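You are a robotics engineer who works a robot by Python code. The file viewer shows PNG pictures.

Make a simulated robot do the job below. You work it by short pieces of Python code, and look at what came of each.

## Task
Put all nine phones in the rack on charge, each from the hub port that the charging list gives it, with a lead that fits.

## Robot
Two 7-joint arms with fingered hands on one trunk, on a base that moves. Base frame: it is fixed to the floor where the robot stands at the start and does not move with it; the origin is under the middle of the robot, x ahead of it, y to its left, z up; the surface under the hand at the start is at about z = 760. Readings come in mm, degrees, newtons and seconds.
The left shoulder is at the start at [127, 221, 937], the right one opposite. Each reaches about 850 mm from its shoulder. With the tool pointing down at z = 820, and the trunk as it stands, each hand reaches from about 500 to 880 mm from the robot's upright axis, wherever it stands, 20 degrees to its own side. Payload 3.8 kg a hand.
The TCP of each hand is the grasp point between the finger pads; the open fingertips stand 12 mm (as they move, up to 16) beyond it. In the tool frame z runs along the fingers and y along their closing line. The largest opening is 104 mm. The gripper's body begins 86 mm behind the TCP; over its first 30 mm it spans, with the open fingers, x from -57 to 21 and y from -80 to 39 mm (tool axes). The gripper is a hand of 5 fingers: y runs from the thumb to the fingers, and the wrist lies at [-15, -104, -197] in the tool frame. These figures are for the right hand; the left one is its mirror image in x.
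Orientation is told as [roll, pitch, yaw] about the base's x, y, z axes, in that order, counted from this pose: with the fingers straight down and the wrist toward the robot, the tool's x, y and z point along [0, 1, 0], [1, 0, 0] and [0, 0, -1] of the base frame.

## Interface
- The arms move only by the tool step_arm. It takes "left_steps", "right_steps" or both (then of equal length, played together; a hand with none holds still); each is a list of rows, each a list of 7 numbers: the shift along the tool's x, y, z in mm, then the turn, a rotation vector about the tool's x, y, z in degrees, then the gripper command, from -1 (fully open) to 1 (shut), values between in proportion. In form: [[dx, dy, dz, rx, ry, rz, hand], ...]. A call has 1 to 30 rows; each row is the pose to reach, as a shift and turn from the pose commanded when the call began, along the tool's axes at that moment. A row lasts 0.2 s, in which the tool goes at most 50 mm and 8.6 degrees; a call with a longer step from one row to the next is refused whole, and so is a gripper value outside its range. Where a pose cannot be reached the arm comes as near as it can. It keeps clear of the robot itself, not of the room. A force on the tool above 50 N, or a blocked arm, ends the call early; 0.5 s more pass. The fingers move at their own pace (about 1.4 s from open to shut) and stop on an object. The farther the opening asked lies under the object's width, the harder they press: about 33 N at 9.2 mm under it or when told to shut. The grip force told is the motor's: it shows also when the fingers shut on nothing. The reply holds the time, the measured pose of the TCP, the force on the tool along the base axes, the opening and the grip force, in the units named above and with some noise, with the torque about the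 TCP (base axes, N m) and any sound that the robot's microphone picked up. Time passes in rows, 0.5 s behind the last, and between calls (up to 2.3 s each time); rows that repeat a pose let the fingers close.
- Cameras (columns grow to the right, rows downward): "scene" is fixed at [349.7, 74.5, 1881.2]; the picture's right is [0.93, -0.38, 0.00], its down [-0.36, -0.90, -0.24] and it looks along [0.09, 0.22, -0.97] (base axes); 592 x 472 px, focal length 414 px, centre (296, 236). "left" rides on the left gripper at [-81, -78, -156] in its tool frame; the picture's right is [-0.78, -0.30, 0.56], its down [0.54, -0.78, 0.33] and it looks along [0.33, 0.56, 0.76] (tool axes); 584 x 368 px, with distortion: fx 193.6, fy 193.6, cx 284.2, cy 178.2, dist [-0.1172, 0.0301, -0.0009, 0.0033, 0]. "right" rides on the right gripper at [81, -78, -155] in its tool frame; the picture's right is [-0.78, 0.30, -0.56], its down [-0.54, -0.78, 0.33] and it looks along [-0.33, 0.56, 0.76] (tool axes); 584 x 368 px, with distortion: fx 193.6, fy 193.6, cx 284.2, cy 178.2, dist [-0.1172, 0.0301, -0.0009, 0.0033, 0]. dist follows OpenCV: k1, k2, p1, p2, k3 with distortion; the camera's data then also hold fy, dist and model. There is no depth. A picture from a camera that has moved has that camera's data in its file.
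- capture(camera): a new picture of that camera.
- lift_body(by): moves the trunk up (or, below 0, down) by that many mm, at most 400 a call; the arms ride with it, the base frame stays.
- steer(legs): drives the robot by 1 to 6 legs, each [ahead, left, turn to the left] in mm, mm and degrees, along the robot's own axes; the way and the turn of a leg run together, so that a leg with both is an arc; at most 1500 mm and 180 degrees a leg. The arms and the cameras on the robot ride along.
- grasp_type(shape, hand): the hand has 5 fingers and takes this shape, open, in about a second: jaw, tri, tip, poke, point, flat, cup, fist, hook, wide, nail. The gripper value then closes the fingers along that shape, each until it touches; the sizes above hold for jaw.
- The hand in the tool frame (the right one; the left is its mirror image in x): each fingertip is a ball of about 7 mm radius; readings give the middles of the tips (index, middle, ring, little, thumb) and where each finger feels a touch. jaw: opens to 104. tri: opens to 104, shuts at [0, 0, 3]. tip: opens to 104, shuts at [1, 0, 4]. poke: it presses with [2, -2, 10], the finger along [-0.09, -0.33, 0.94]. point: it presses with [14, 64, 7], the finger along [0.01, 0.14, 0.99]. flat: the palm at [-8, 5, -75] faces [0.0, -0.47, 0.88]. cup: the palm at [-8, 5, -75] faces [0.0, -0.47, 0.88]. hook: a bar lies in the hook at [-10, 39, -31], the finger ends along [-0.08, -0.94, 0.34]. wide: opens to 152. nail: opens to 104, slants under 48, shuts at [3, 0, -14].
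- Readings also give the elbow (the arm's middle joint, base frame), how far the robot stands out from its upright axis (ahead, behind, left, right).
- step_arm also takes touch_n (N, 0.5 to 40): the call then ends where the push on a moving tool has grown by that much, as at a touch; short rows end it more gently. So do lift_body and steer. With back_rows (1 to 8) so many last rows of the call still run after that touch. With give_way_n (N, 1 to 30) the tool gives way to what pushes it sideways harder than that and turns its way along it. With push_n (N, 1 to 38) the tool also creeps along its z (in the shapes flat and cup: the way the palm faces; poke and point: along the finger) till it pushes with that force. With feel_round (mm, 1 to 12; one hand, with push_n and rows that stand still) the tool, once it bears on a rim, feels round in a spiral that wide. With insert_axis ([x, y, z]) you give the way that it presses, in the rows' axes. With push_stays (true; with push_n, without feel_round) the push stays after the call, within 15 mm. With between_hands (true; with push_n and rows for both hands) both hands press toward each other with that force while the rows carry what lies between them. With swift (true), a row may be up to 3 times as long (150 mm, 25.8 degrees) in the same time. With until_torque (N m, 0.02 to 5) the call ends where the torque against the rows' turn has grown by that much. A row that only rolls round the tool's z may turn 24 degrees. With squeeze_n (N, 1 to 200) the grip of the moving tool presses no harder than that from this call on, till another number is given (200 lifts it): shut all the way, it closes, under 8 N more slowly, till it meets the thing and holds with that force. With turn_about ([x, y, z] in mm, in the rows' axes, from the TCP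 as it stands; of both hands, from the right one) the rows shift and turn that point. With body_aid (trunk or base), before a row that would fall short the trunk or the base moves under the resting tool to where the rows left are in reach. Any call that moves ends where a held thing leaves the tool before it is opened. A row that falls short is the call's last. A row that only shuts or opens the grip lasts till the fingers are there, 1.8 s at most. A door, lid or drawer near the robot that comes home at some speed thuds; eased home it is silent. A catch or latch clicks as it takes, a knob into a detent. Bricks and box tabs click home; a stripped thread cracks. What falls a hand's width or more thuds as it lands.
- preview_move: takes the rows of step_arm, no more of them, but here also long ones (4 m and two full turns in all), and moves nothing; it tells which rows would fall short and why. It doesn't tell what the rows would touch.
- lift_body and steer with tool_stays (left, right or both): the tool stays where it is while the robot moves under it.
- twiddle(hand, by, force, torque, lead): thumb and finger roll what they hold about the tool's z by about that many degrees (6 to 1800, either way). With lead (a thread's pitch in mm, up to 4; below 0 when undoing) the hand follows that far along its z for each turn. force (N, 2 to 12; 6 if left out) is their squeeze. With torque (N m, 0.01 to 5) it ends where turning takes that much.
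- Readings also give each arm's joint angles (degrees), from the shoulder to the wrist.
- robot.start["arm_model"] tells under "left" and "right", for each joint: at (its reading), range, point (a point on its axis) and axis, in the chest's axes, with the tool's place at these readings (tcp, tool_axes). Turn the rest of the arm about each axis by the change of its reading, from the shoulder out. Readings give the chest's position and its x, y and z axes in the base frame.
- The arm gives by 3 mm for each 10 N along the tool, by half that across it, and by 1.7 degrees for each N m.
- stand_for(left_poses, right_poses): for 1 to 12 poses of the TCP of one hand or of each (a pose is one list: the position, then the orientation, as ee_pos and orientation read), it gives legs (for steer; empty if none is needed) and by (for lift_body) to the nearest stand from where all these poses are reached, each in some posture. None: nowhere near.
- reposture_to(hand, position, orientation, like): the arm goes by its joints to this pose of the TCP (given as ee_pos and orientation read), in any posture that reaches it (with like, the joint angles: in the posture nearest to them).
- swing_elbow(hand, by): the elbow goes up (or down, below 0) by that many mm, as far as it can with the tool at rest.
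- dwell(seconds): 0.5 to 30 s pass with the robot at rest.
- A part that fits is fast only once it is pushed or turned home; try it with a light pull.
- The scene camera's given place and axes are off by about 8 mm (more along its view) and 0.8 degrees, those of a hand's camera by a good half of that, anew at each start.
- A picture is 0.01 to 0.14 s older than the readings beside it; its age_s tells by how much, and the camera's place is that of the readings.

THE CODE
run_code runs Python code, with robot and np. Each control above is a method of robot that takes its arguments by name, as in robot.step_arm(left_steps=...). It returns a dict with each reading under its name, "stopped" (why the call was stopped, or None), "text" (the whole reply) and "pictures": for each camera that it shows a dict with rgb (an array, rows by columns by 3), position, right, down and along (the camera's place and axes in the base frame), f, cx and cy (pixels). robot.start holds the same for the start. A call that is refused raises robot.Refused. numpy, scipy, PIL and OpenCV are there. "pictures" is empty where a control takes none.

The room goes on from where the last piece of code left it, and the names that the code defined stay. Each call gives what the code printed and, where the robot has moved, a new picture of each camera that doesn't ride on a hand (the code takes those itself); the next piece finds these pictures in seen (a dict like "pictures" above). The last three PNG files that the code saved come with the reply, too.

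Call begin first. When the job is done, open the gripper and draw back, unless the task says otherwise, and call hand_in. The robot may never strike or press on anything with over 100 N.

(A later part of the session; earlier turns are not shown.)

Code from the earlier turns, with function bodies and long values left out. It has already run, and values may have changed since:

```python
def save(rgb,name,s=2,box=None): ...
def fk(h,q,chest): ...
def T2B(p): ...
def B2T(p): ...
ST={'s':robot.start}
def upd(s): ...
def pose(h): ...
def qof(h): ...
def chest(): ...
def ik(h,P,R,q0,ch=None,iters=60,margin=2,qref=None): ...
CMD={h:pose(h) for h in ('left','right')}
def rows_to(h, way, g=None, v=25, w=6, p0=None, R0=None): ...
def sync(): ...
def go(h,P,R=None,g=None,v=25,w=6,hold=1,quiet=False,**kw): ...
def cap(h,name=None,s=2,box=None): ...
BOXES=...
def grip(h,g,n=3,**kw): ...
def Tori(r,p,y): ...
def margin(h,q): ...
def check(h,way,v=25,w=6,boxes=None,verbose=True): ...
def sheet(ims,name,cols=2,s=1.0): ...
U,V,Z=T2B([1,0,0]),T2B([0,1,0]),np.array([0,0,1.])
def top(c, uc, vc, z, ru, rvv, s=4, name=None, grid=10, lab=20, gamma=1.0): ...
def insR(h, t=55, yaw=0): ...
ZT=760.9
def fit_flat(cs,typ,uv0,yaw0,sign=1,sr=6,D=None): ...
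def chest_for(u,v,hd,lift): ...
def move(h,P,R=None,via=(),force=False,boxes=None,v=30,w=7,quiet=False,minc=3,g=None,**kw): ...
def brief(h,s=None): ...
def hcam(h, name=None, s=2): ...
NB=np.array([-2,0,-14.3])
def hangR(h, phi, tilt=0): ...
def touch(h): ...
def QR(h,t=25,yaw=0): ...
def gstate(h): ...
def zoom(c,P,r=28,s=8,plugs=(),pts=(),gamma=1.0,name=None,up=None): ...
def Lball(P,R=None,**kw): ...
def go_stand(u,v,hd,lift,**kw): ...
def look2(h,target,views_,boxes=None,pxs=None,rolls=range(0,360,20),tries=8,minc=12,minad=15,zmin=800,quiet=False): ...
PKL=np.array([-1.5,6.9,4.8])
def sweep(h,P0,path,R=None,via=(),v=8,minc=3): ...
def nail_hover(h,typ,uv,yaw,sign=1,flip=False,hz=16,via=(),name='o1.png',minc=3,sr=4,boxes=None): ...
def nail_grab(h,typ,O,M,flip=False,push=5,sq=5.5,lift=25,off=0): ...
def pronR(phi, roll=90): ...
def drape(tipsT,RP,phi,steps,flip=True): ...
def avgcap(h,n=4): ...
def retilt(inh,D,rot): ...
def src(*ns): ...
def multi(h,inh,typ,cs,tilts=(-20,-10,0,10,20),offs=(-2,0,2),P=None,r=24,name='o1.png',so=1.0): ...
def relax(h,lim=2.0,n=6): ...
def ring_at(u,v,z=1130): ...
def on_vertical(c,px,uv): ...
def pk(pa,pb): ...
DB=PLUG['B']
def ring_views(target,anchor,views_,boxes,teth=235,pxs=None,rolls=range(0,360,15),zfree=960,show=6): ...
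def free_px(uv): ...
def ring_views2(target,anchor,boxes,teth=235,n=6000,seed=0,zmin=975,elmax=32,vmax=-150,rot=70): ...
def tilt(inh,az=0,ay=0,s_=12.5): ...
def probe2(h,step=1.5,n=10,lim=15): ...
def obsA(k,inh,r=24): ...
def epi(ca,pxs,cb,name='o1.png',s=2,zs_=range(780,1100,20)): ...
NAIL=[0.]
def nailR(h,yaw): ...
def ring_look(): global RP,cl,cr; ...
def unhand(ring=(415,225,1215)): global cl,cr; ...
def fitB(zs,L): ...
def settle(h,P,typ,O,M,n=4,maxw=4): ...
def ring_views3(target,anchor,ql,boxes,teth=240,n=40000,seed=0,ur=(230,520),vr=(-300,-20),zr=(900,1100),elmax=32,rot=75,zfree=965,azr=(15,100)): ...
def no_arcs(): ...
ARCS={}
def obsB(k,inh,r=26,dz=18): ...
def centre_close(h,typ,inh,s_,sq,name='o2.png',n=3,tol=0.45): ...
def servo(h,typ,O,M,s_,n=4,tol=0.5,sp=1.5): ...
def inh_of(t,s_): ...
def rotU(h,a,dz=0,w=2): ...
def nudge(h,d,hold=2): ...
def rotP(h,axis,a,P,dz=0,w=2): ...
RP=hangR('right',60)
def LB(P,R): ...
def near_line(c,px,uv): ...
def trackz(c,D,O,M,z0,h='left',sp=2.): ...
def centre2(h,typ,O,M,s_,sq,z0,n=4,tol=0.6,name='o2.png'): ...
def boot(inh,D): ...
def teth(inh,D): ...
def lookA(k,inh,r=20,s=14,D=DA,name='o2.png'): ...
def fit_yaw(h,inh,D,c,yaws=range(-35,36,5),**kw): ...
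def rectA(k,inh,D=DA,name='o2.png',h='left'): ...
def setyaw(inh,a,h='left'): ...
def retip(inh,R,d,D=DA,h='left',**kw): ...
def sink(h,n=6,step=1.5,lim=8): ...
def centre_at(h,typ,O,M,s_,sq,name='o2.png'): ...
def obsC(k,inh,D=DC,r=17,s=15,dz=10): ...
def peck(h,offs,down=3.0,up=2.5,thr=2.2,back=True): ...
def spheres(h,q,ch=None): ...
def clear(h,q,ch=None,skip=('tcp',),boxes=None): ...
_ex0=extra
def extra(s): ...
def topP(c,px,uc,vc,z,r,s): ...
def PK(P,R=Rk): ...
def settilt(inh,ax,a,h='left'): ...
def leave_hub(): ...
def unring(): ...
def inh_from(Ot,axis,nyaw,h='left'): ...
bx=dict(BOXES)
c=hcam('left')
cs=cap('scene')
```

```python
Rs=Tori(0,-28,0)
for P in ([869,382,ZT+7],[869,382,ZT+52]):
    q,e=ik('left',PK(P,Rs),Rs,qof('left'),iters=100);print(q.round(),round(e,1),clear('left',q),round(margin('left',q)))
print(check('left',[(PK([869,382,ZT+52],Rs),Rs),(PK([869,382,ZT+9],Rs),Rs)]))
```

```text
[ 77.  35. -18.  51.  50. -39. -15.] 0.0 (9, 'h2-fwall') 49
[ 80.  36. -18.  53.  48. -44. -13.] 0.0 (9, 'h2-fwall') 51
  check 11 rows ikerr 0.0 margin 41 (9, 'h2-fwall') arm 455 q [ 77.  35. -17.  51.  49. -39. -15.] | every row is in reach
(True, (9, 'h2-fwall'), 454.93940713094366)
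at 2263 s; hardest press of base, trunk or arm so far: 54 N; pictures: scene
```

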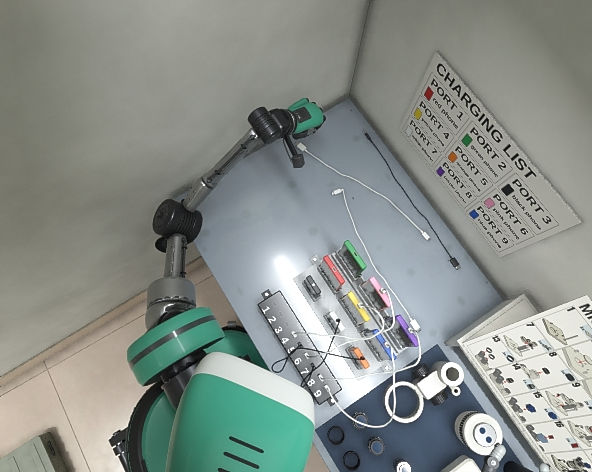

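```python
move('left',PK([830,382,ZT+55],Rs),Rs,v=15)
go('left',PK([869,382,ZT+52],Rs),Rs,v=6,touch_n=4)
sweep('left',(869,382),[(820,378),(778,370)],R=Rs)
go('left',CMD['left'][0]+Z*50-U*20,v=15,quiet=True)
c=hcam('left');top(c,760,400,ZT+3,100,130,s=4,name='o1.png')
```

```text
left T [822.2 383.3 816.8] ori [0.1, -27.7, 10.3] F [-0.3 -0.1  0. ] gap 0.1 gf 0.0 q [ 70  42 -14  68  47 -48  -6] elb [328 356 837]
left T [860.  382.4 813.3] ori [0.1, -27.7, 10.3] F [-0.8  1.1  0.8] gap 0.1 gf 0.1 q [ 80  36 -18  53  47 -44 -13] elb [364 328 860]
  >> stopped in row 8 (left hand): touch
  ball over table 7.4 left_touch: [[-1.1, -1.6, 7.7], -, -, -, -]
  >> the left forearm leant on something, up to 51 N | stops so far: 3, the hardest at 55 N | stopped in row 6 (left hand): the arm was blocked (forearm on something outside); the commanded pose is now the measured one
  ball over table 15.0 None
  >> stops so far: 3, the hardest at 55 N
  >> stops so far: 3, the hardest at 55 N
at 2278 s; hardest press of base, trunk or arm so far: 54 N; pictures: scene, o1.png
```

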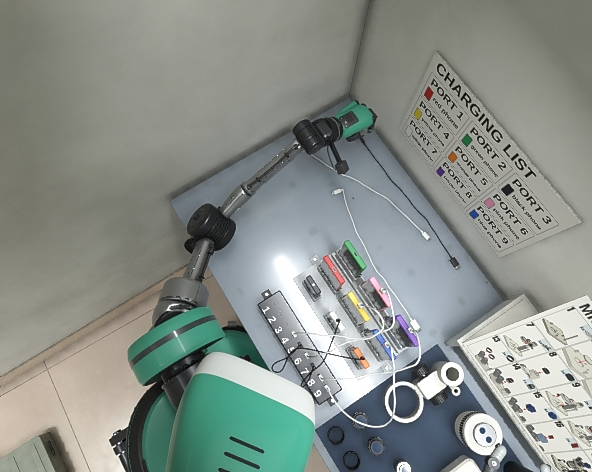

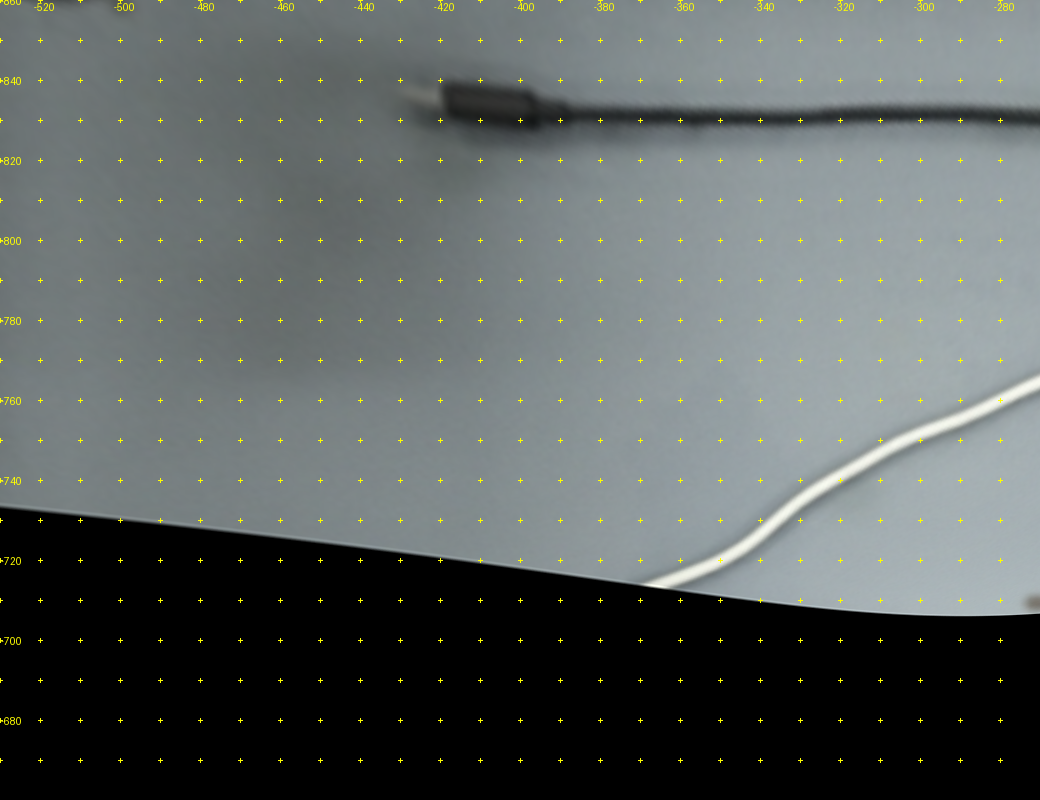

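```python
def extra(s):
    s=dict(s);s['text']='\n'.join(x for x in s['text'].split('\n') if not x.startswith('stops so far: 3,'));_ex0(s)
brief('left')
print(check('left',[(PK([845,380,ZT+7],Rs),Rs)]));print(check('left',[(PK([845,380,ZT+7],Rs),Rs),(PK([778,370,ZT+7],Rs),Rs)]))
for lift in (20,50,80):
    ch=chest_for(23,-55,0,lift)
    for pit in (-12,-6):
        R=Tori(0,pit,0);q=qof('left');out=[]
        for P in ([848,384,ZT+7],[778,372,ZT+7]):
            q,e=ik('left',PK(P,R),R,q,ch,iters=100);out.append((round(e,1),clear('left',q,ch),round(q[3]),round(B2T(fk('left',q,ch)[2][3])[2])))
        print(lift,pit,out)
```

```text
left T [814.8 380.1 876.2] ori [0.6, -28.4, 10.1] F [0.5 0.2 0.5] gap 0.1 gf 0.0 q [ 76  46 -19  72  49 -53   0] elb [330 368 868]
  check 5 rows ikerr 0.0 margin 60 (6, 'elbow-table') arm 463 q [ 70.  41. -20.  62.  50. -39.  -7.] | every row is in reach
(True, (6, 'elbow-table'), 462.6108511385478)
  check 8 rows ikerr 0.0 margin 59 (-11, 'elbow-table') arm 463 q [ 53.  51. -14.  85.  47. -42.   7.] | every row is in reach
(True, (-11, 'elbow-table'), 462.6108511385478)
20 -12 [(np.float64(0.0), (12, 'h2-fwall'), 39, 892), (np.float64(0.0), (19, 'elbow-table'), 73, 847)]
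20 -6 [(np.float64(0.0), (6, 'h2-fwall'), 20, 940), (np.float64(0.0), (27, 'elbow-table'), 66, 855)]
50 -12 [(np.float64(0.0), (12, 'h2-fwall'), 25, 941), (np.float64(0.0), (32, 'thumb-table'), 67, 878)]
50 -6 [(np.float64(30.7), (26, 'h2-fwall'), 32, 946), (np.float64(0.0), (37, 'thumb-table'), 61, 928)]
80 -12 [(np.float64(29.5), (17, 'thumb-table'), 27, 976), (np.float64(0.0), (32, 'thumb-table'), 60, 991)]
80 -6 [(np.float64(129.4), (-12, 'h2-table'), 59, 984), (np.float64(0.0), (37, 'thumb-table'), 53, 999)]
at 2278 s; hardest press of base, trunk or arm so far: 54 N; pictures: scene
```

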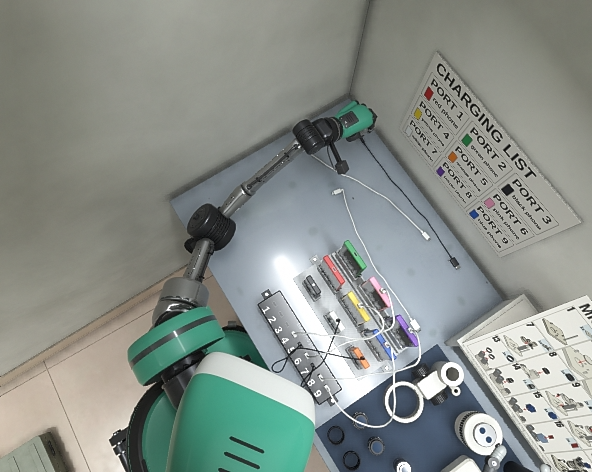

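```python
go_stand(23.6,-54.9,0,55)
s=upd(robot.swing_elbow(hand='left',by=30.));extra(s);sync();brief('left')
Ra,Rb=Tori(0,-18,0),Tori(0,-6,0)
full=[(PK([848,384,ZT+45],Ra),Ra),(PK([848,384,ZT+7],Ra),Ra),(PK([778,372,ZT+7],Rb),Rb)]
print(check('left',full))
q=qof('left')
for a in rows_to('left',full,None,15,6):
    q,e=ik('left',a[0],a[1],q,margin=.5);print(B2T(fk('left',q,chest())[2][3]).round().astype(int).tolist(),end=' ')
```

```text
stand now [ 24.4 -53.3  -0.2  55. ] [812.0, 356.0, 497.0, 422.0] [97.8, -36.3, 1019.6]
left T [812.9 378.  910.3] ori [0.6, -28.3, 10.2] F [-0.1 -0.5 -0.2] gap 0.1 gf 0.1 q [ 78  48 -29  67  53 -48   1] elb [318 376 922]
  check 10 rows ikerr 0.0 margin 37 (19, 'h2-fwall') arm 429 q [ 74.  46. -35.  61.  55. -59.  -0.] | every row is in reach
(True, (19, 'h2-fwall'), 429.12119683214473)
[322, 370, 922] [326, 366, 922] [331, 361, 921] [336, 356, 921] [341, 350, 922] [347, 344, 923] [353, 337, 925] [360, 328, 929] [360, 327, 924] [360, 325, 920] [360, 323, 917] [350, 333, 912] [342, 342, 909] [335, 350, 907] [328, 357, 907] [322, 363, 906]
at 2280 s; hardest press of base, trunk or arm so far: 54 N; pictures: scene
```

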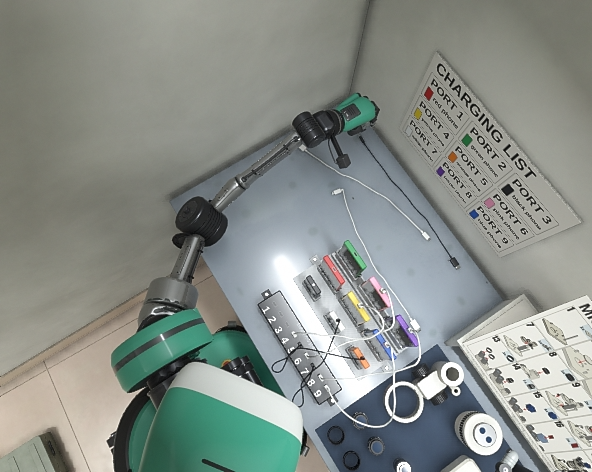

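```python
def elb(h='left'): return B2T(ST['s'][h+'_elbow'])
move('left',*full[0],v=12)
go('left',PK([848,384,ZT+12],Ra),Ra,v=8,quiet=True,hold=0)
go('left',PK([848,384,ZT+2],Ra),Ra,v=1.2,touch_n=2.5,quiet=True);p,R=CMD['left'];zb=(p+R@PKL)[2]+0.3;print(zb-ZT,elb().round())
for t in (0.25,0.5,0.75,1.0):
    if elb()[2]<865: print('elbow low');break
    R=Tori(0,-18+10*t,0);s=go('left',PK([848-70*t,384-12*t,zb],R),R,v=6,touch_n=8,quiet=True,hold=0);print(elb().round(),touch('left'))
    if s['stopped']: break
go('left',CMD['left'][0]+Z*90-U*10,v=15)
c=hcam('left');top(c,760,400,ZT+3,100,130,s=4,name='o1.png')
```

```text
left T [839.9 387.5 807. ] ori [-0.3, -18.1, 10.5] F [-0.5  0.4  0. ] gap 0.1 gf 0.0 q [ 84  36 -32  40  56 -45 -14] elb [360 323 929]
  >> stopped in row 9 (left hand): touch
6.502768624882833 [361. 320. 914.]
[347. 333. 907.] None
[333. 348. 906.] left_touch: [[-4.8, 3.4, 10.9], -, -, -, -]
[323. 352. 898.] left_touch: [[-4.6, 4.0, 11.2], -, -, -, -]
[317. 365. 898.] left_touch: [[-5.1, 4.5, 11.2], -, -, -, -]
left T [760.7 375.5 860.9] ori [0.2, -7.9, 10.7] F [-0.5 -0.1  0. ] gap 0.1 gf 0.1 q [ 79  48 -30  67  54 -68   1] elb [319 371 928]
at 2292 s; hardest press of base, trunk or arm so far: 54 N; pictures: scene, o1.png
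```

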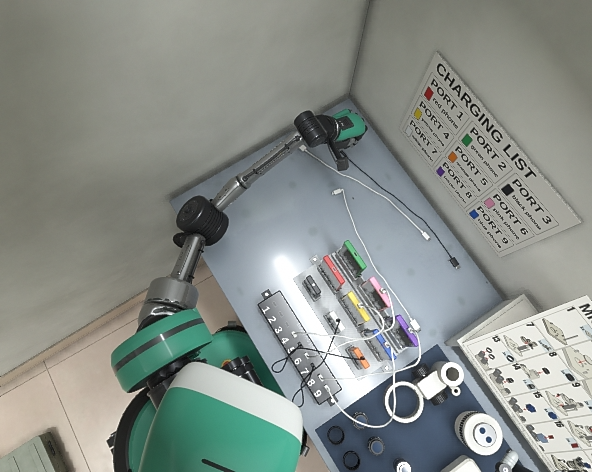

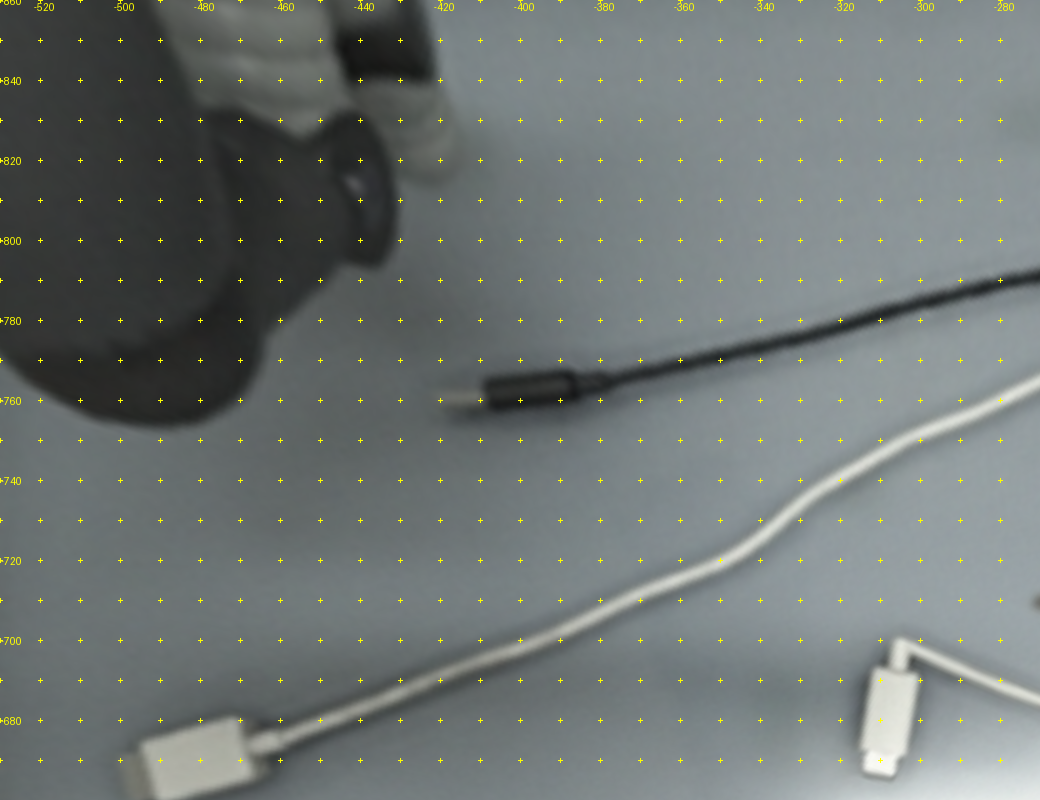

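```python
NAIL[0]=0
O,M=fit_flat([c],'B',(762,398),96,sign=-1,sr=4)
R=nailR('left',96+180);P=T2B([762,398,ZT+7])-R@NB
print(check('left',[(P+Z*70,R),(P,R)]))
O,M=nail_hover('left','B',B2T(O-M[:,0]*DB['L']/2)[:2],96,sign=-1,flip=True,boxes=bx)
brief('left')
```

```text
fit B centre [762.1 396.4] yaw 96.5 score 4.06
  check 5 rows ikerr 0.0 margin 46 (21, 'thumb-table') arm 440 q [ 74.  45. -32.  57.  50. -61.   3.] | every row is in reach
(True, (21, 'thumb-table'), 440.20543714651865)
left T [747.9 408.8 768.7] ori [0.3, -2.9, 16.6] F [ 0.3 -0.6  0. ] gap 18.8 gf 0.0 q [ 73  49 -33  62  53 -62   4] elb [306 374 907]
  fit B centre [761.3 396.7] yaw 96.6 score 3.69
left T [747.9 408.8 768.7] ori [0.3, -2.9, 16.6] F [ 0.3 -0.6  0. ] gap 18.8 gf 0.0 q [ 73  49 -33  62  53 -62   4] elb [306 374 907]
at 2298 s; hardest press of base, trunk or arm so far: 54 N; pictures: scene, o1.png
```

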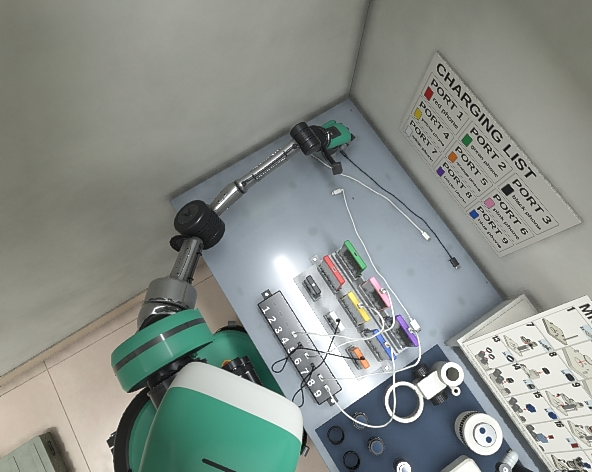

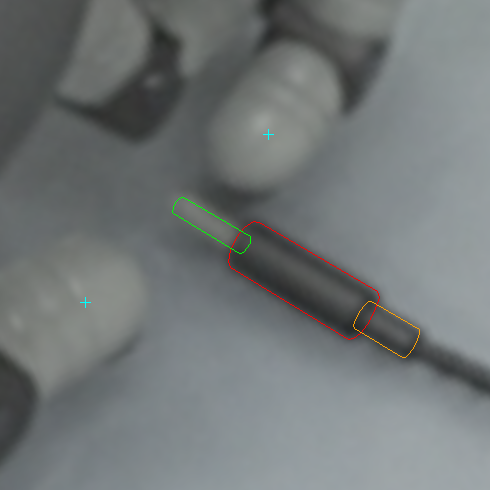

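```python
ok=nail_grab('left','B',O,M,flip=True);brief('left')
c=hcam('left');p,R=pose('left');zoom(c,p+R@NB,35,7,name='o1.png')
way=[LB([765,390,850],CMD['left'][1]),LB([785,300,1000],Tori(0,-35,0)),LB([800,190,1130],insR('left',55,35)),LB([805,130,1235],pronR(10))]
print(ok,check('left',way,boxes=bx));print(check('left',way+[LB([612,250,1240],pronR(10))],boxes=bx))
```

```text
left t 2303.8 gap 3.5 gf 5.7 tips [[-4.0, 6.7, -14.7], [-2.1, -10.6, -16.0]] left_touch: [[-5.0, 2.7, -11.0], -, -, -, [-2.9, -6.6, -12.4]]
   left t 2305.7 gap 2.4 gf 3.8 tips [[-4.5, 7.4, -12.4], [-2.8, -12.2, -15.6]] left_touch: [[-4.1, 0.9, -10.7], -, -, -, [-3.3, -5.7, -11.7]]
left T [763.3 401.6 774.6] ori [0.2, -2.7, 17.1] F [ 0.1  0.1 -0.1] gap 2.4 gf 3.8 q [ 76  45 -34  58  51 -63   4] elb [323 363 911]
  check 31 rows ikerr 0.0 margin 45 (62, 'thumb-table') arm 391 q [109.  32. -44.  71.  65. -44. -85.] | every row is in reach
True (True, (62, 'thumb-table'), 390.671419794937)
  check 41 rows ikerr 0.0 margin 35 (47, 'elbow-lwall') arm 391 q [ 94.  71. -26. 109.  86. -50. -78.] | every row is in reach
(True, (47, 'elbow-lwall'), 390.671419794937)
at 2306 s; hardest press of base, trunk or arm so far: 54 N; pictures: scene, o1.png
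```

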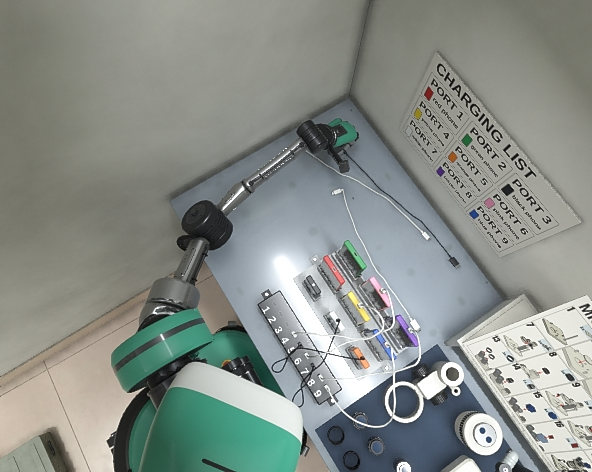

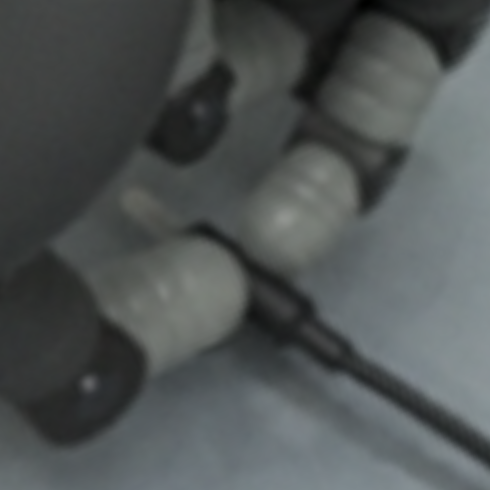

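```python
def stages(way,v=14,w=6,boxes=None):
    for P,R in way:
        s=move('left',P,R,v=v,w=w,boxes=boxes,minc=15)
        if s is None or s['stopped']: return False
        e=elb()
        if ST['s']['left_finger_gap']<1 and touch('left') is None: print('LOST');return False
        if (e[0]>200 and e[2]<865) or e[1]>450: print('elbow',e);return False
    return True
ok=stages(way,boxes=bx);gstate('left');cs=cap('scene');save(cs['rgb'],'o1.png',3,(220,60,540,410))
```

```text
left T [764.7 392.1 834.1] ori [0.2, -2.7, 17.1] F [-0.2  0.1  0.1] gap 2.5 gf 3.3 q [ 82  45 -33  59  49 -70   5] elb [339 360 934]
left T [793.  301.8 986.7] ori [-0.2, -35.2, 10.6] F [-0.3 -0.2 -0.1] gap 3.0 gf 2.8 q [ 76  48 -27  85  41 -54  18] elb [318 373 921]
left T [ 809.9  197.1 1121.2] ori [55.2, 0.1, -44.3] F [ 0.4 -0.5 -0.8] gap 2.2 gf 3.4 q [111  30 -47  66  50 -71 -50] elb [ 388  295 1037]
left T [ 818.8  130.3 1235.6] ori [90.2, 0.0, -69.5] F [ 0.2  0.7 -0.1] gap 2.2 gf 3.1 q [109  32 -43  72  64 -44 -84] elb [ 386  303 1028]
   left t 2316.3 gap 2.2 gf 3.1 tips [[-3.8, 6.5, -12.9], [-2.7, -11.3, -15.8]] left_touch: [[-2.5, 1.4, -8.0], -, -, -, [-2.2, -6.8, -10.1]]
at 2316 s; hardest press of base, trunk or arm so far: 54 N; pictures: scene, o1.png
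```

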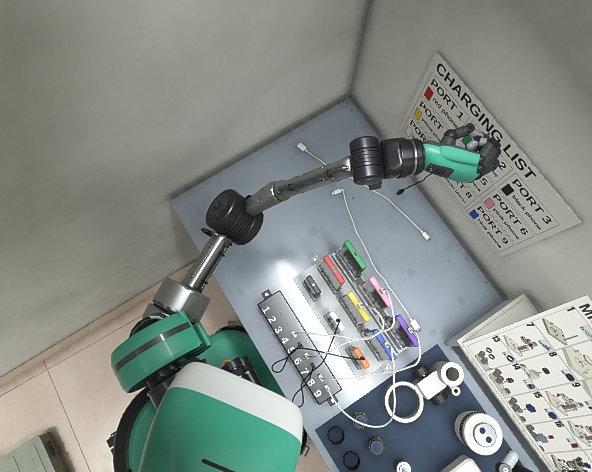

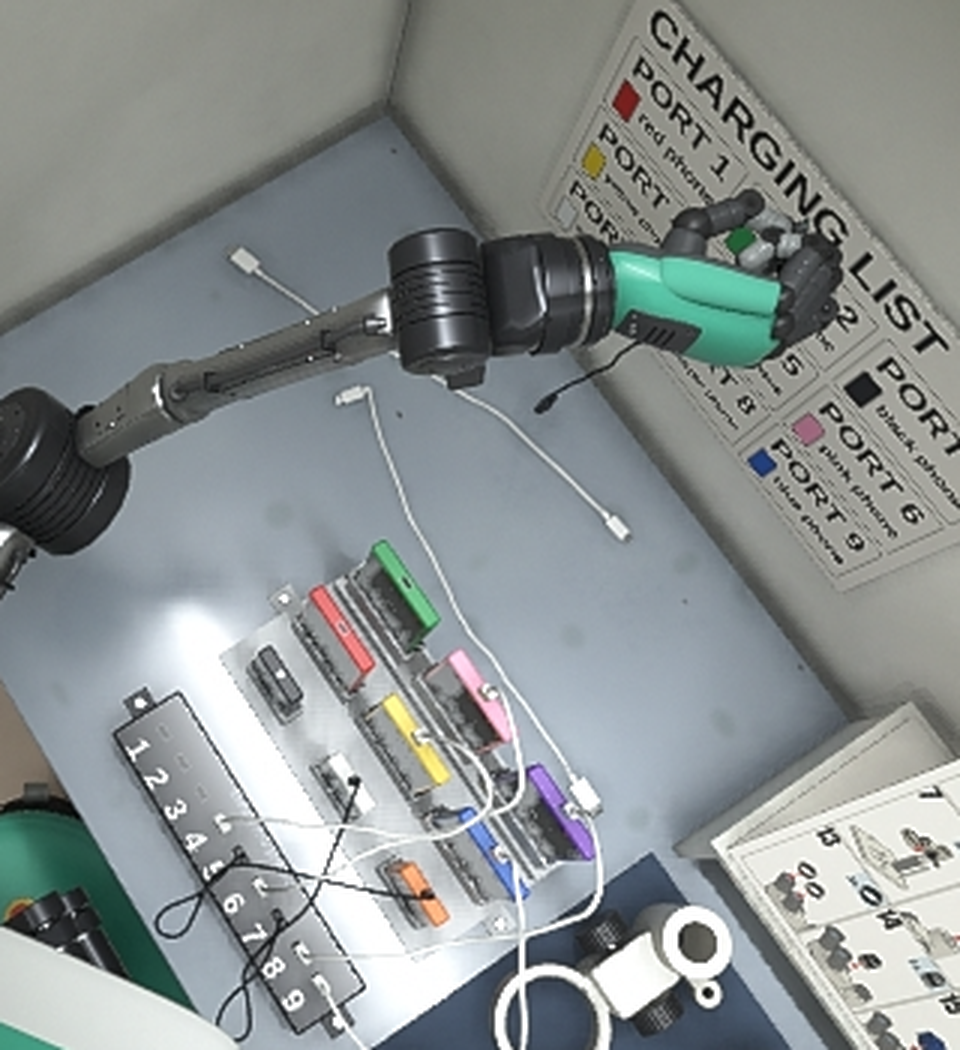

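```python
upd(robot.dwell(seconds=3))
ok=stages([LB([770,230,1240],pronR(10))],v=10,boxes=bx)
go_stand(-98,-56,0,250);brief('left');brief('right');gstate('left')
ok=stages([LB([600,260,1380],pronR(10)),LB([490,250,1290],pronR(10))],v=10,boxes=bx);print(ok)
move('right',T2B([420,-100,1220]),RP,boxes=bx)
if ok: ring_look()
```

```text
left T [ 784.3  232.4 1242.3] ori [90.1, 0.0, -69.3] F [-0.1  0.8 -0.4] gap 1.3 gf 3.5 q [105  44 -36  76  77 -49 -95] elb [ 353  358 1016]
  stand now [-99.3 -57.9  -0.  250. ] [757.0, 392.0, 416.0, 340.0] [-94.0, -76.3, 1228.5]
left T [ 659.2  232.7 1435.8] ori [90.0, 0.4, -69.3] F [ 1.1 -0.9 -0.9] gap 2.1 gf 3.6 q [  90   28  -23   55   70  -51 -113] elb [ 196  289 1238]
right T [ 426.1 -308.4 1419.3] ori [89.9, 0.1, -44.3] F [ 0.4 -0.2 -0.4] gap 51.0 gf 0.0 q [ 58   6   8 127   8 -91  87] elb [ 181 -316 1078]
   left t 2329.3 gap 2.1 gf 3.6 tips [[-3.9, 5.7, -12.3], [-3.1, -12.0, -14.9]] left_touch: [[-1.3, 1.3, -9.5], -, -, -, [-2.1, -5.6, -11.3]]
left T [ 613.8  261.6 1382.2] ori [90.1, 0.3, -69.3] F [-0.6  1.4 -0.3] gap 1.3 gf 2.9 q [  74   38  -18   76   72  -51 -108] elb [ 161  335 1171]
left T [ 503.7  251.  1293.5] ori [89.8, 0.0, -69.5] F [0.8 0.1 0. ] gap 1.3 gf 3.2 q [ 37  53  -1 111  72 -43 -93] elb [  55  396 1091]
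True
right T [ 418.5  -97.4 1221.7] ori [90.0, 0.1, -19.6] F [ 0.3 -0.2 -1.3] gap 51.0 gf 0.0 q [ 21  12 -17 133  12 -54  99] elb [  44 -332  959]
right T [ 447.3  171.4 1131.1] ori [90.0, 0.1, -19.6] F [ 0.3 -0.6  0.8] gap 66.7 gf 0.1 q [ 43  -4 -59  91 -35 -50 150] elb [ 126 -233 1012]
at 2344 s; hardest press of base, trunk or arm so far: 54 N; pictures: scene, o1.png
```

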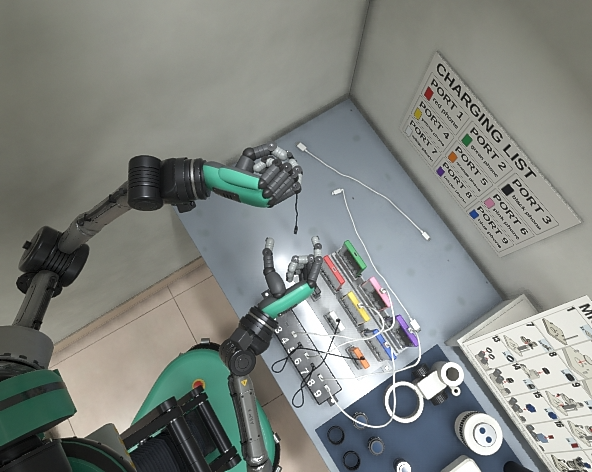

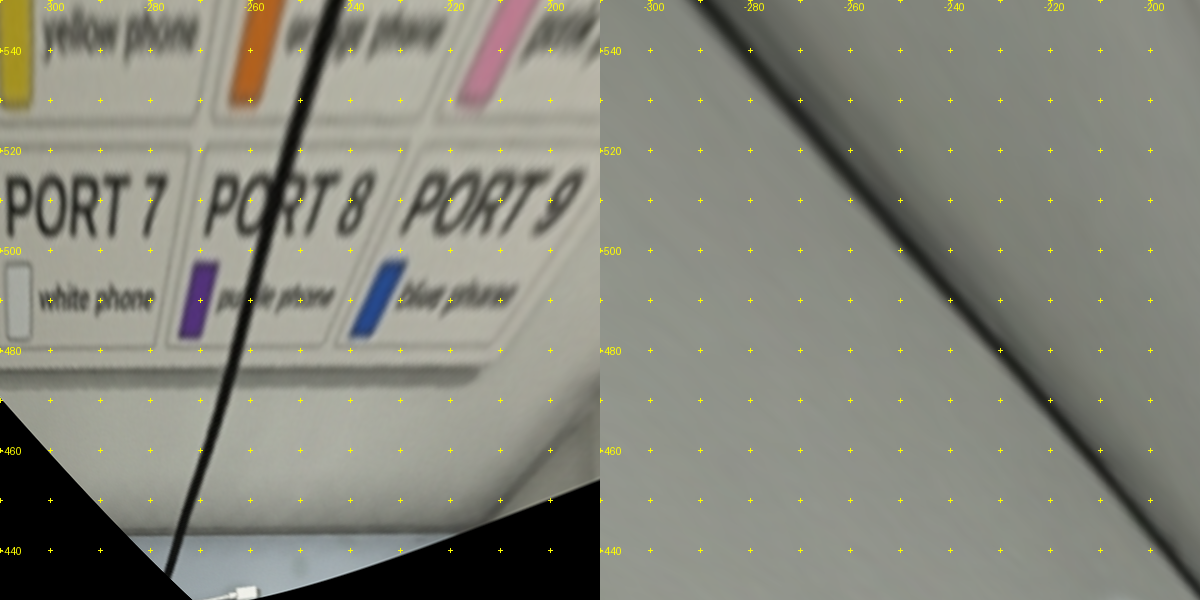

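```python
ring_at(508,255)
ok=drape([460,180,1140],RP,-30,[(60,125,60),(115,50,15),(110,-40,-30),(42,-100,-75)]);print(ok);gstate('left')
cl=hcam('left','o2.png')
```

```text
NOT MOVED
  check 11 rows ikerr 6.2 margin 0 (99, 'ti-table') arm 56 q [ 65. -22. -68.  49. -35. -41. 172.] | right hand would fall short: row 11 (row 11: the arm would meet the robot's body; short by 5.0 mm and 0.0 degrees; another posture of the arm reaches the last pose; with body_aid the robot looks for a place from which the rows are in reach)
   right t 2347.5 gap 0.0 gf 3.2 tips [[2.3, 3.2, 4.0], [0.1, -7.8, 4.2]] None
left T [ 501.2  225.2 1268.4] ori [90.4, -30.1, -109.7] F [-0.9 -1.4 -0.5] gap 1.6 gf 3.4 q [  44   34    7   81  123  -69 -123] elb [ 109  327 1060]
right T [ 459.   177.6 1137.7] ori [90.0, 0.0, -19.2] F [ 0.2 -0.1  0.1] gap 0.0 gf 3.4 q [ 54  -2 -67  88 -30 -53 159] elb [ 163 -244 1047]
  hands apart 145 max 183
left T [ 529.2  273.5 1191.7] ori [89.4, -75.3, -109.0] F [-0.6 -0.3  0. ] gap 1.7 gf 3.1 q [  32   24   15   76  134  -56 -107] elb [  82  289 1010]
right T [ 460.6  180.1 1141.4] ori [89.9, 0.0, -19.7] F [-0.4  0.3 -0.8] gap 0.0 gf 3.0 q [ 56  -2 -69  87 -29 -54 161] elb [ 168 -240 1055]
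  hands apart 126 max 138
left T [ 526.1  268.8 1099.5] ori [-90.2, -60.0, 70.9] F [-0.1  0.2  0.3] gap 1.7 gf 3.0 q [ 17  12  16  87 140 -30 -86] elb [ 27 234 957]
right T [ 460.4  180.1 1141.4] ori [89.9, 0.0, -19.6] F [-0.  -0.1 -0.7] gap 0.0 gf 3.1 q [ 56  -2 -69  87 -29 -54 160] elb [ 168 -240 1055]
  hands apart 118 max 123
left T [ 493.4  208.4 1038.8] ori [-89.9, -15.1, 70.5] F [ 0.6  0.6 -0.2] gap 1.7 gf 3.1 q [  1  12   2 108 141  10 -52] elb [-50 225 938]
right T [ 460.8  180.3 1141.1] ori [89.9, 0.0, -19.7] F [-0.7  0.   0.3] gap 0.0 gf 2.6 q [ 56  -2 -69  87 -29 -54 160] elb [ 168 -240 1055]
  hands apart 111 max 114
True
   left t 2355.8 gap 1.7 gf 3.1 tips [[-3.9, 5.7, -12.3], [-3.0, -11.7, -15.1]] left_touch: [[-0.4, 1.7, -7.6], -, -, -, [-2.1, -6.9, -8.9]]
at 2356 s; hardest press of base, trunk or arm so far: 54 N; pictures: scene, o1.png, o2.png
```

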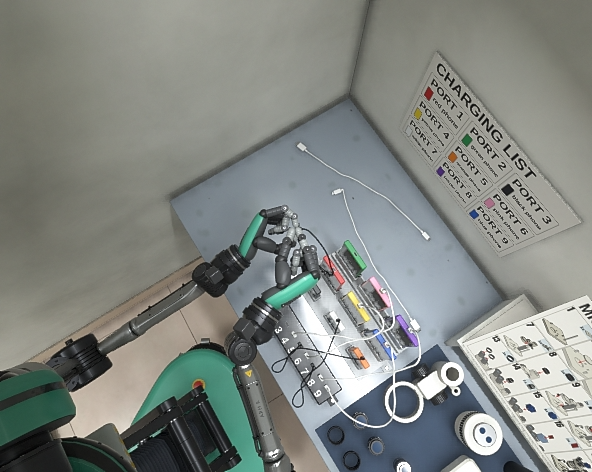

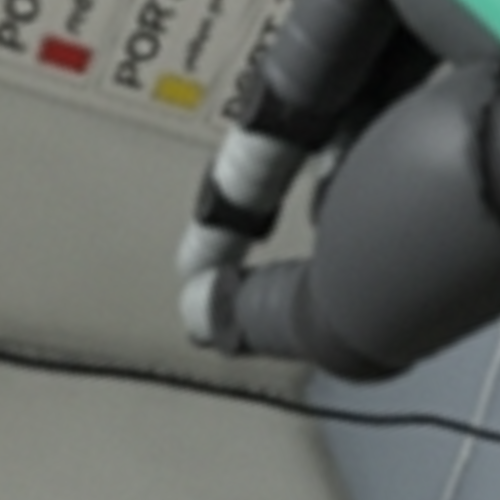

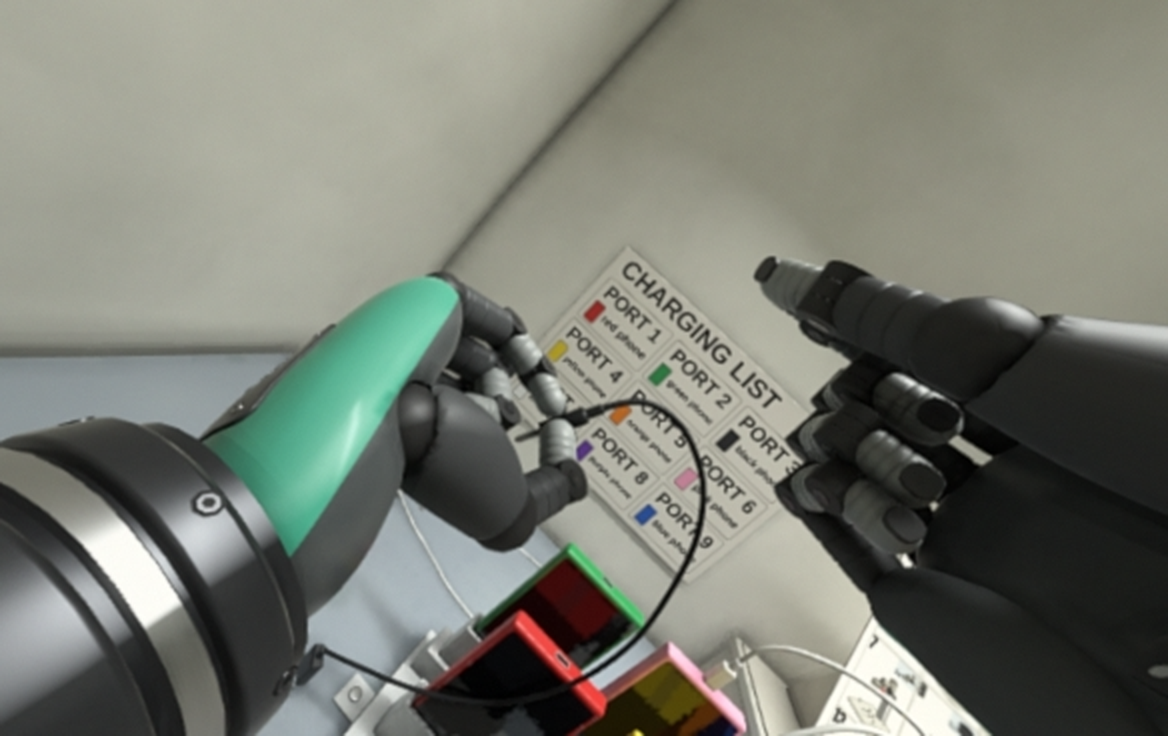

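```python
def ring_at(u,v,z=1130):
    Pc=T2B([u,v,z])
    if move('right',Pc+RP[:,2]*17,RP,v=12) is None: return False
    grip('right',1.0,5,squeeze_n=3);gstate('right')
    cr=hcam('right');p,R=pose('right');zoom(cr,p-R[:,2]*10,50,5,name='o1.png',up=R[:,1]);return True
move('right',T2B([435,150,1140]),RP,v=10)
Pt=T2B([460,180,1140])
for lat,up,roll in [(110,-40,-30),(115,50,15),(75,125,60)]:
    RLs=pronR(-30,roll);Pb=Pt+RP[:,2]*lat+Z*up
    if move('left',Pb-RLs@NB,RLs,v=14,w=6) is None: break
Lball([480,238,1290],pronR(10),v=12);gstate('left')
grip('right',-0.3,1);move('right',T2B([480,238,1130])-RP[:,2]*90,RP,v=10);upd(robot.dwell(seconds=4))
cl=hcam('left');cr=hcam('right');sheet([top(cl,490,250,1130,60,60,s=5,grid=10),top(cr,490,250,1130,60,60,s=5,grid=10)],'o1.png')
```

```text
right T [ 433.8  151.9 1140.3] ori [89.9, 0.0, -19.7] F [-0.1  0.3  0.3] gap 0.0 gf 3.3 q [ 53   5 -69  98 -28 -58 159] elb [ 163 -276 1043]
left T [ 527.2  268.7 1099.1] ori [-90.3, -59.8, 70.7] F [ 0.2 -0.3  0.5] gap 1.7 gf 3.4 q [ 19   6  22  87 127 -34 -78] elb [ 37 207 957]
left T [ 529.7  272.2 1190. ] ori [90.3, -75.3, -109.8] F [-0.3 -0.2  0. ] gap 1.7 gf 3.7 q [  35   17   23   76  122  -60 -102] elb [  99  260 1004]
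left T [ 509.5  238.1 1267.4] ori [90.1, -30.0, -109.5] F [-0.  -1.3 -0.8] gap 1.7 gf 3.3 q [  47   28   14   77  114  -76 -122] elb [ 128  307 1061]
left T [ 493.9  239.4 1294.1] ori [90.2, 0.0, -69.3] F [ 0.2 -0.2 -0.2] gap 1.8 gf 3.0 q [ 36  42   5 115  65 -52 -95] elb [  72  362 1060]
   left t 2366.3 gap 1.8 gf 3.0 tips [[-3.9, 5.7, -12.3], [-1.7, -11.8, -15.1]] left_touch: [[-1.0, 0.7, -8.1], -, -, -, [-0.9, -6.1, -8.6]]
right T [ 434.5  162.3 1132.1] ori [90.0, -0.1, -19.6] F [ 0.2 -0.3 -0.5] gap 67.6 gf 0.0 q [ 52   3 -70  95 -30 -57 160] elb [ 163 -267 1041]
at 2372 s; hardest press of base, trunk or arm so far: 54 N; pictures: scene, o1.png
```

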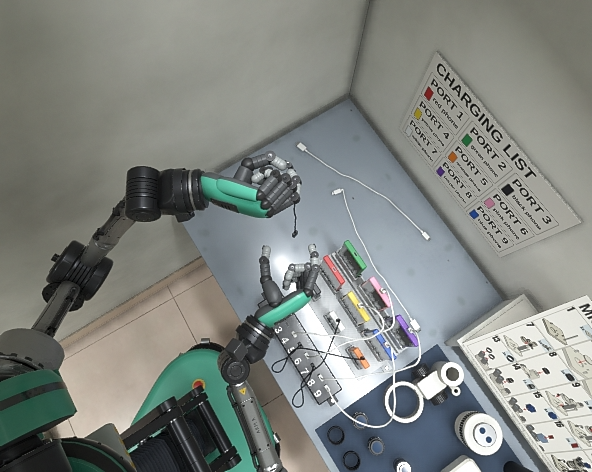

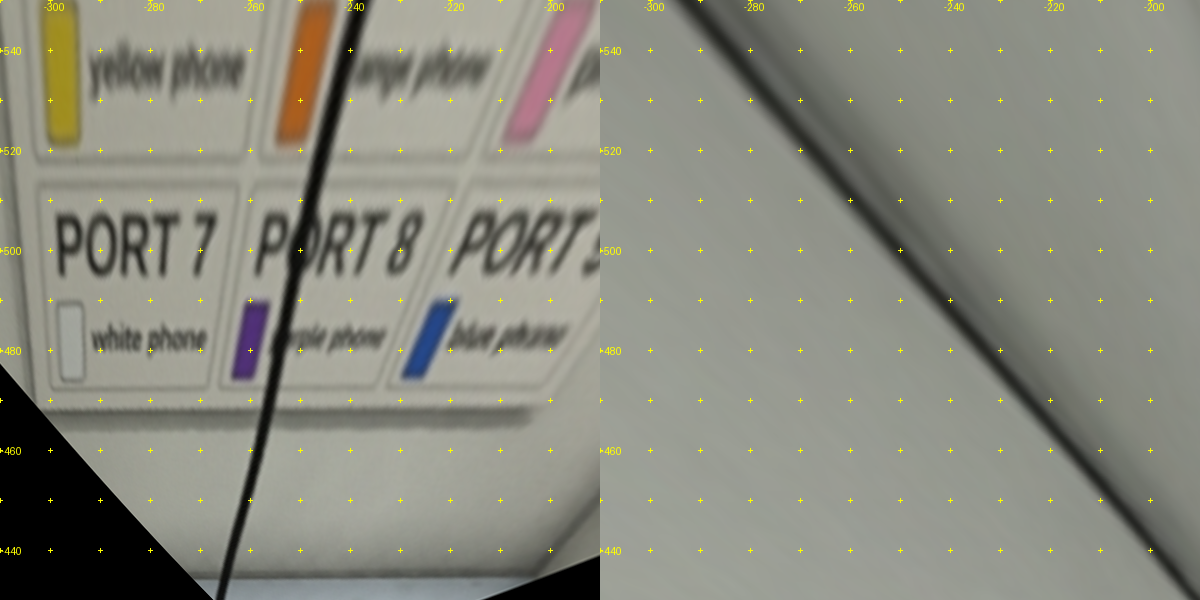

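```python
Lball([474,230,1290],v=4,quiet=True);upd(robot.dwell(seconds=2))
ok=ring_at(494,242.5);print(ok);cr=hcam('right','o2.png')
```

```text
right T [ 501.6  255.8 1128.5] ori [89.9, 0.0, -19.6] F [ 0.2 -0.1 -0.3] gap 67.6 gf 0.1 q [ 65 -18 -72  56 -33 -46 173] elb [ 173 -161 1106]
   right t 2381.3 gap 0.1 gf 3.1 tips [[2.4, 3.3, 4.1], [0.3, -8.2, 2.6]] None
True
at 2381 s; hardest press of base, trunk or arm so far: 54 N; pictures: scene, o1.png, o2.png
```

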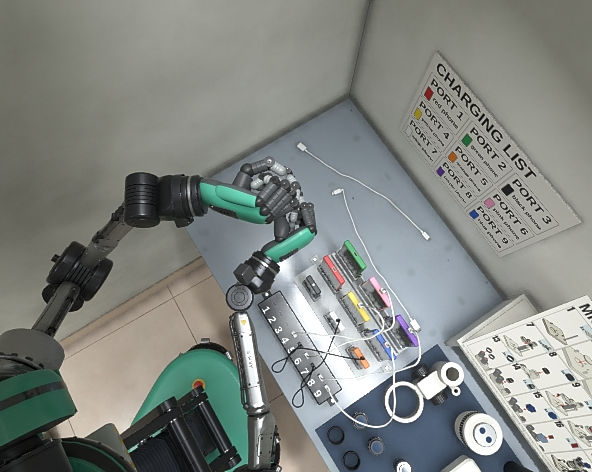

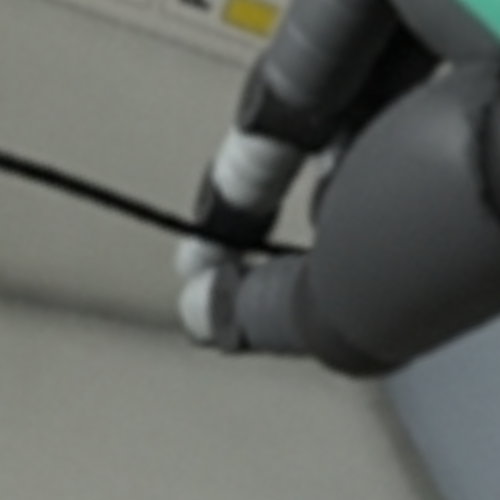

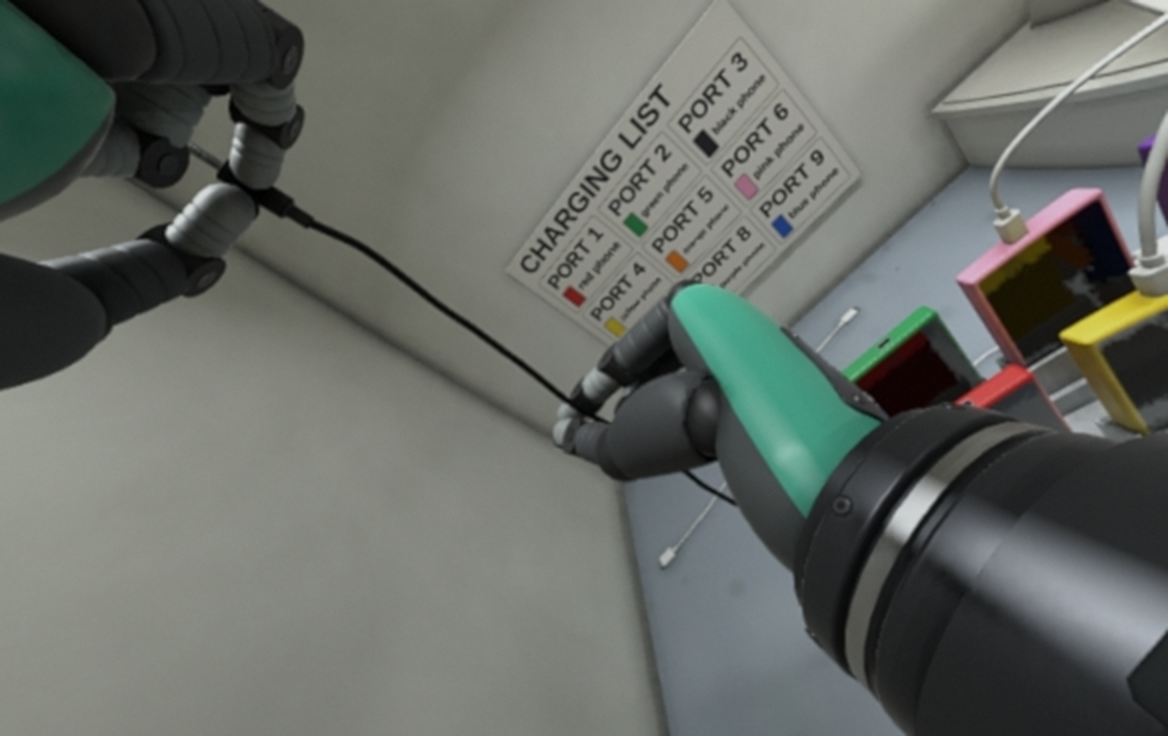

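```python
ok=drape([460,180,1140],RP,-30,[(60,125,60),(115,50,15),(110,-40,-30),(42,-100,-75)]);print(ok);gstate('left')
cl=hcam('left','o2.png')
```

```text
left T [ 502.4  225.6 1267.8] ori [90.0, -30.4, -109.5] F [-0.2  0.1  0.9] gap 1.4 gf 3.3 q [  44   29   12   81  115  -73 -120] elb [ 118  309 1054]
right T [ 459.1  177.6 1139.7] ori [89.9, 0.0, -19.7] F [ 0.1 -0.3 -0.1] gap 0.1 gf 2.9 q [ 60   0 -73  88 -27 -56 165] elb [ 182 -252 1069]
  hands apart 144 max 159
left T [ 531.   274.4 1190.9] ori [90.0, -75.0, -109.5] F [-0.6  0.8 -0.4] gap 1.4 gf 3.9 q [  35   18   22   75  124  -60 -103] elb [  97  265 1007]
right T [ 461.5  181.6 1137.9] ori [90.0, 0.0, -19.2] F [ 0.3  0.2 -0.2] gap 0.1 gf 3.0 q [ 57  -1 -70  87 -29 -54 162] elb [ 170 -245 1057]
  hands apart 127 max 137
left T [ 527.8  268.1 1100.7] ori [-89.9, -60.0, 70.5] F [-0.5  0.6 -0.8] gap 1.4 gf 3.2 q [ 19   7  22  87 127 -34 -78] elb [ 36 209 954]
right T [ 459.5  179.9 1141. ] ori [90.0, 0.0, -19.5] F [0.3 0.  0.3] gap 0.1 gf 3.1 q [ 56  -1 -69  88 -29 -55 161] elb [ 170 -245 1057]
  hands apart 119 max 122
left T [ 494.4  206.9 1040.2] ori [-90.0, -14.9, 70.3] F [-0.3  0.5 -0.9] gap 1.4 gf 3.1 q [  1  14   1 108 135  11 -44] elb [-52 238 942]
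right T [ 459.5  179.9 1140.8] ori [90.0, 0.0, -19.5] F [ 0.1 -0.6  0. ] gap 0.1 gf 2.9 q [ 56  -1 -69  88 -29 -55 161] elb [ 170 -245 1057]
  hands apart 110 max 114
True
   left t 2389.4 gap 1.4 gf 3.1 tips [[-3.9, 5.7, -12.3], [-2.8, -11.4, -14.5]] left_touch: [[-1.5, 2.1, -9.2], -, -, -, [1.5, -6.7, -7.4]]
at 2389 s; hardest press of base, trunk or arm so far: 54 N; pictures: scene, o2.png
```

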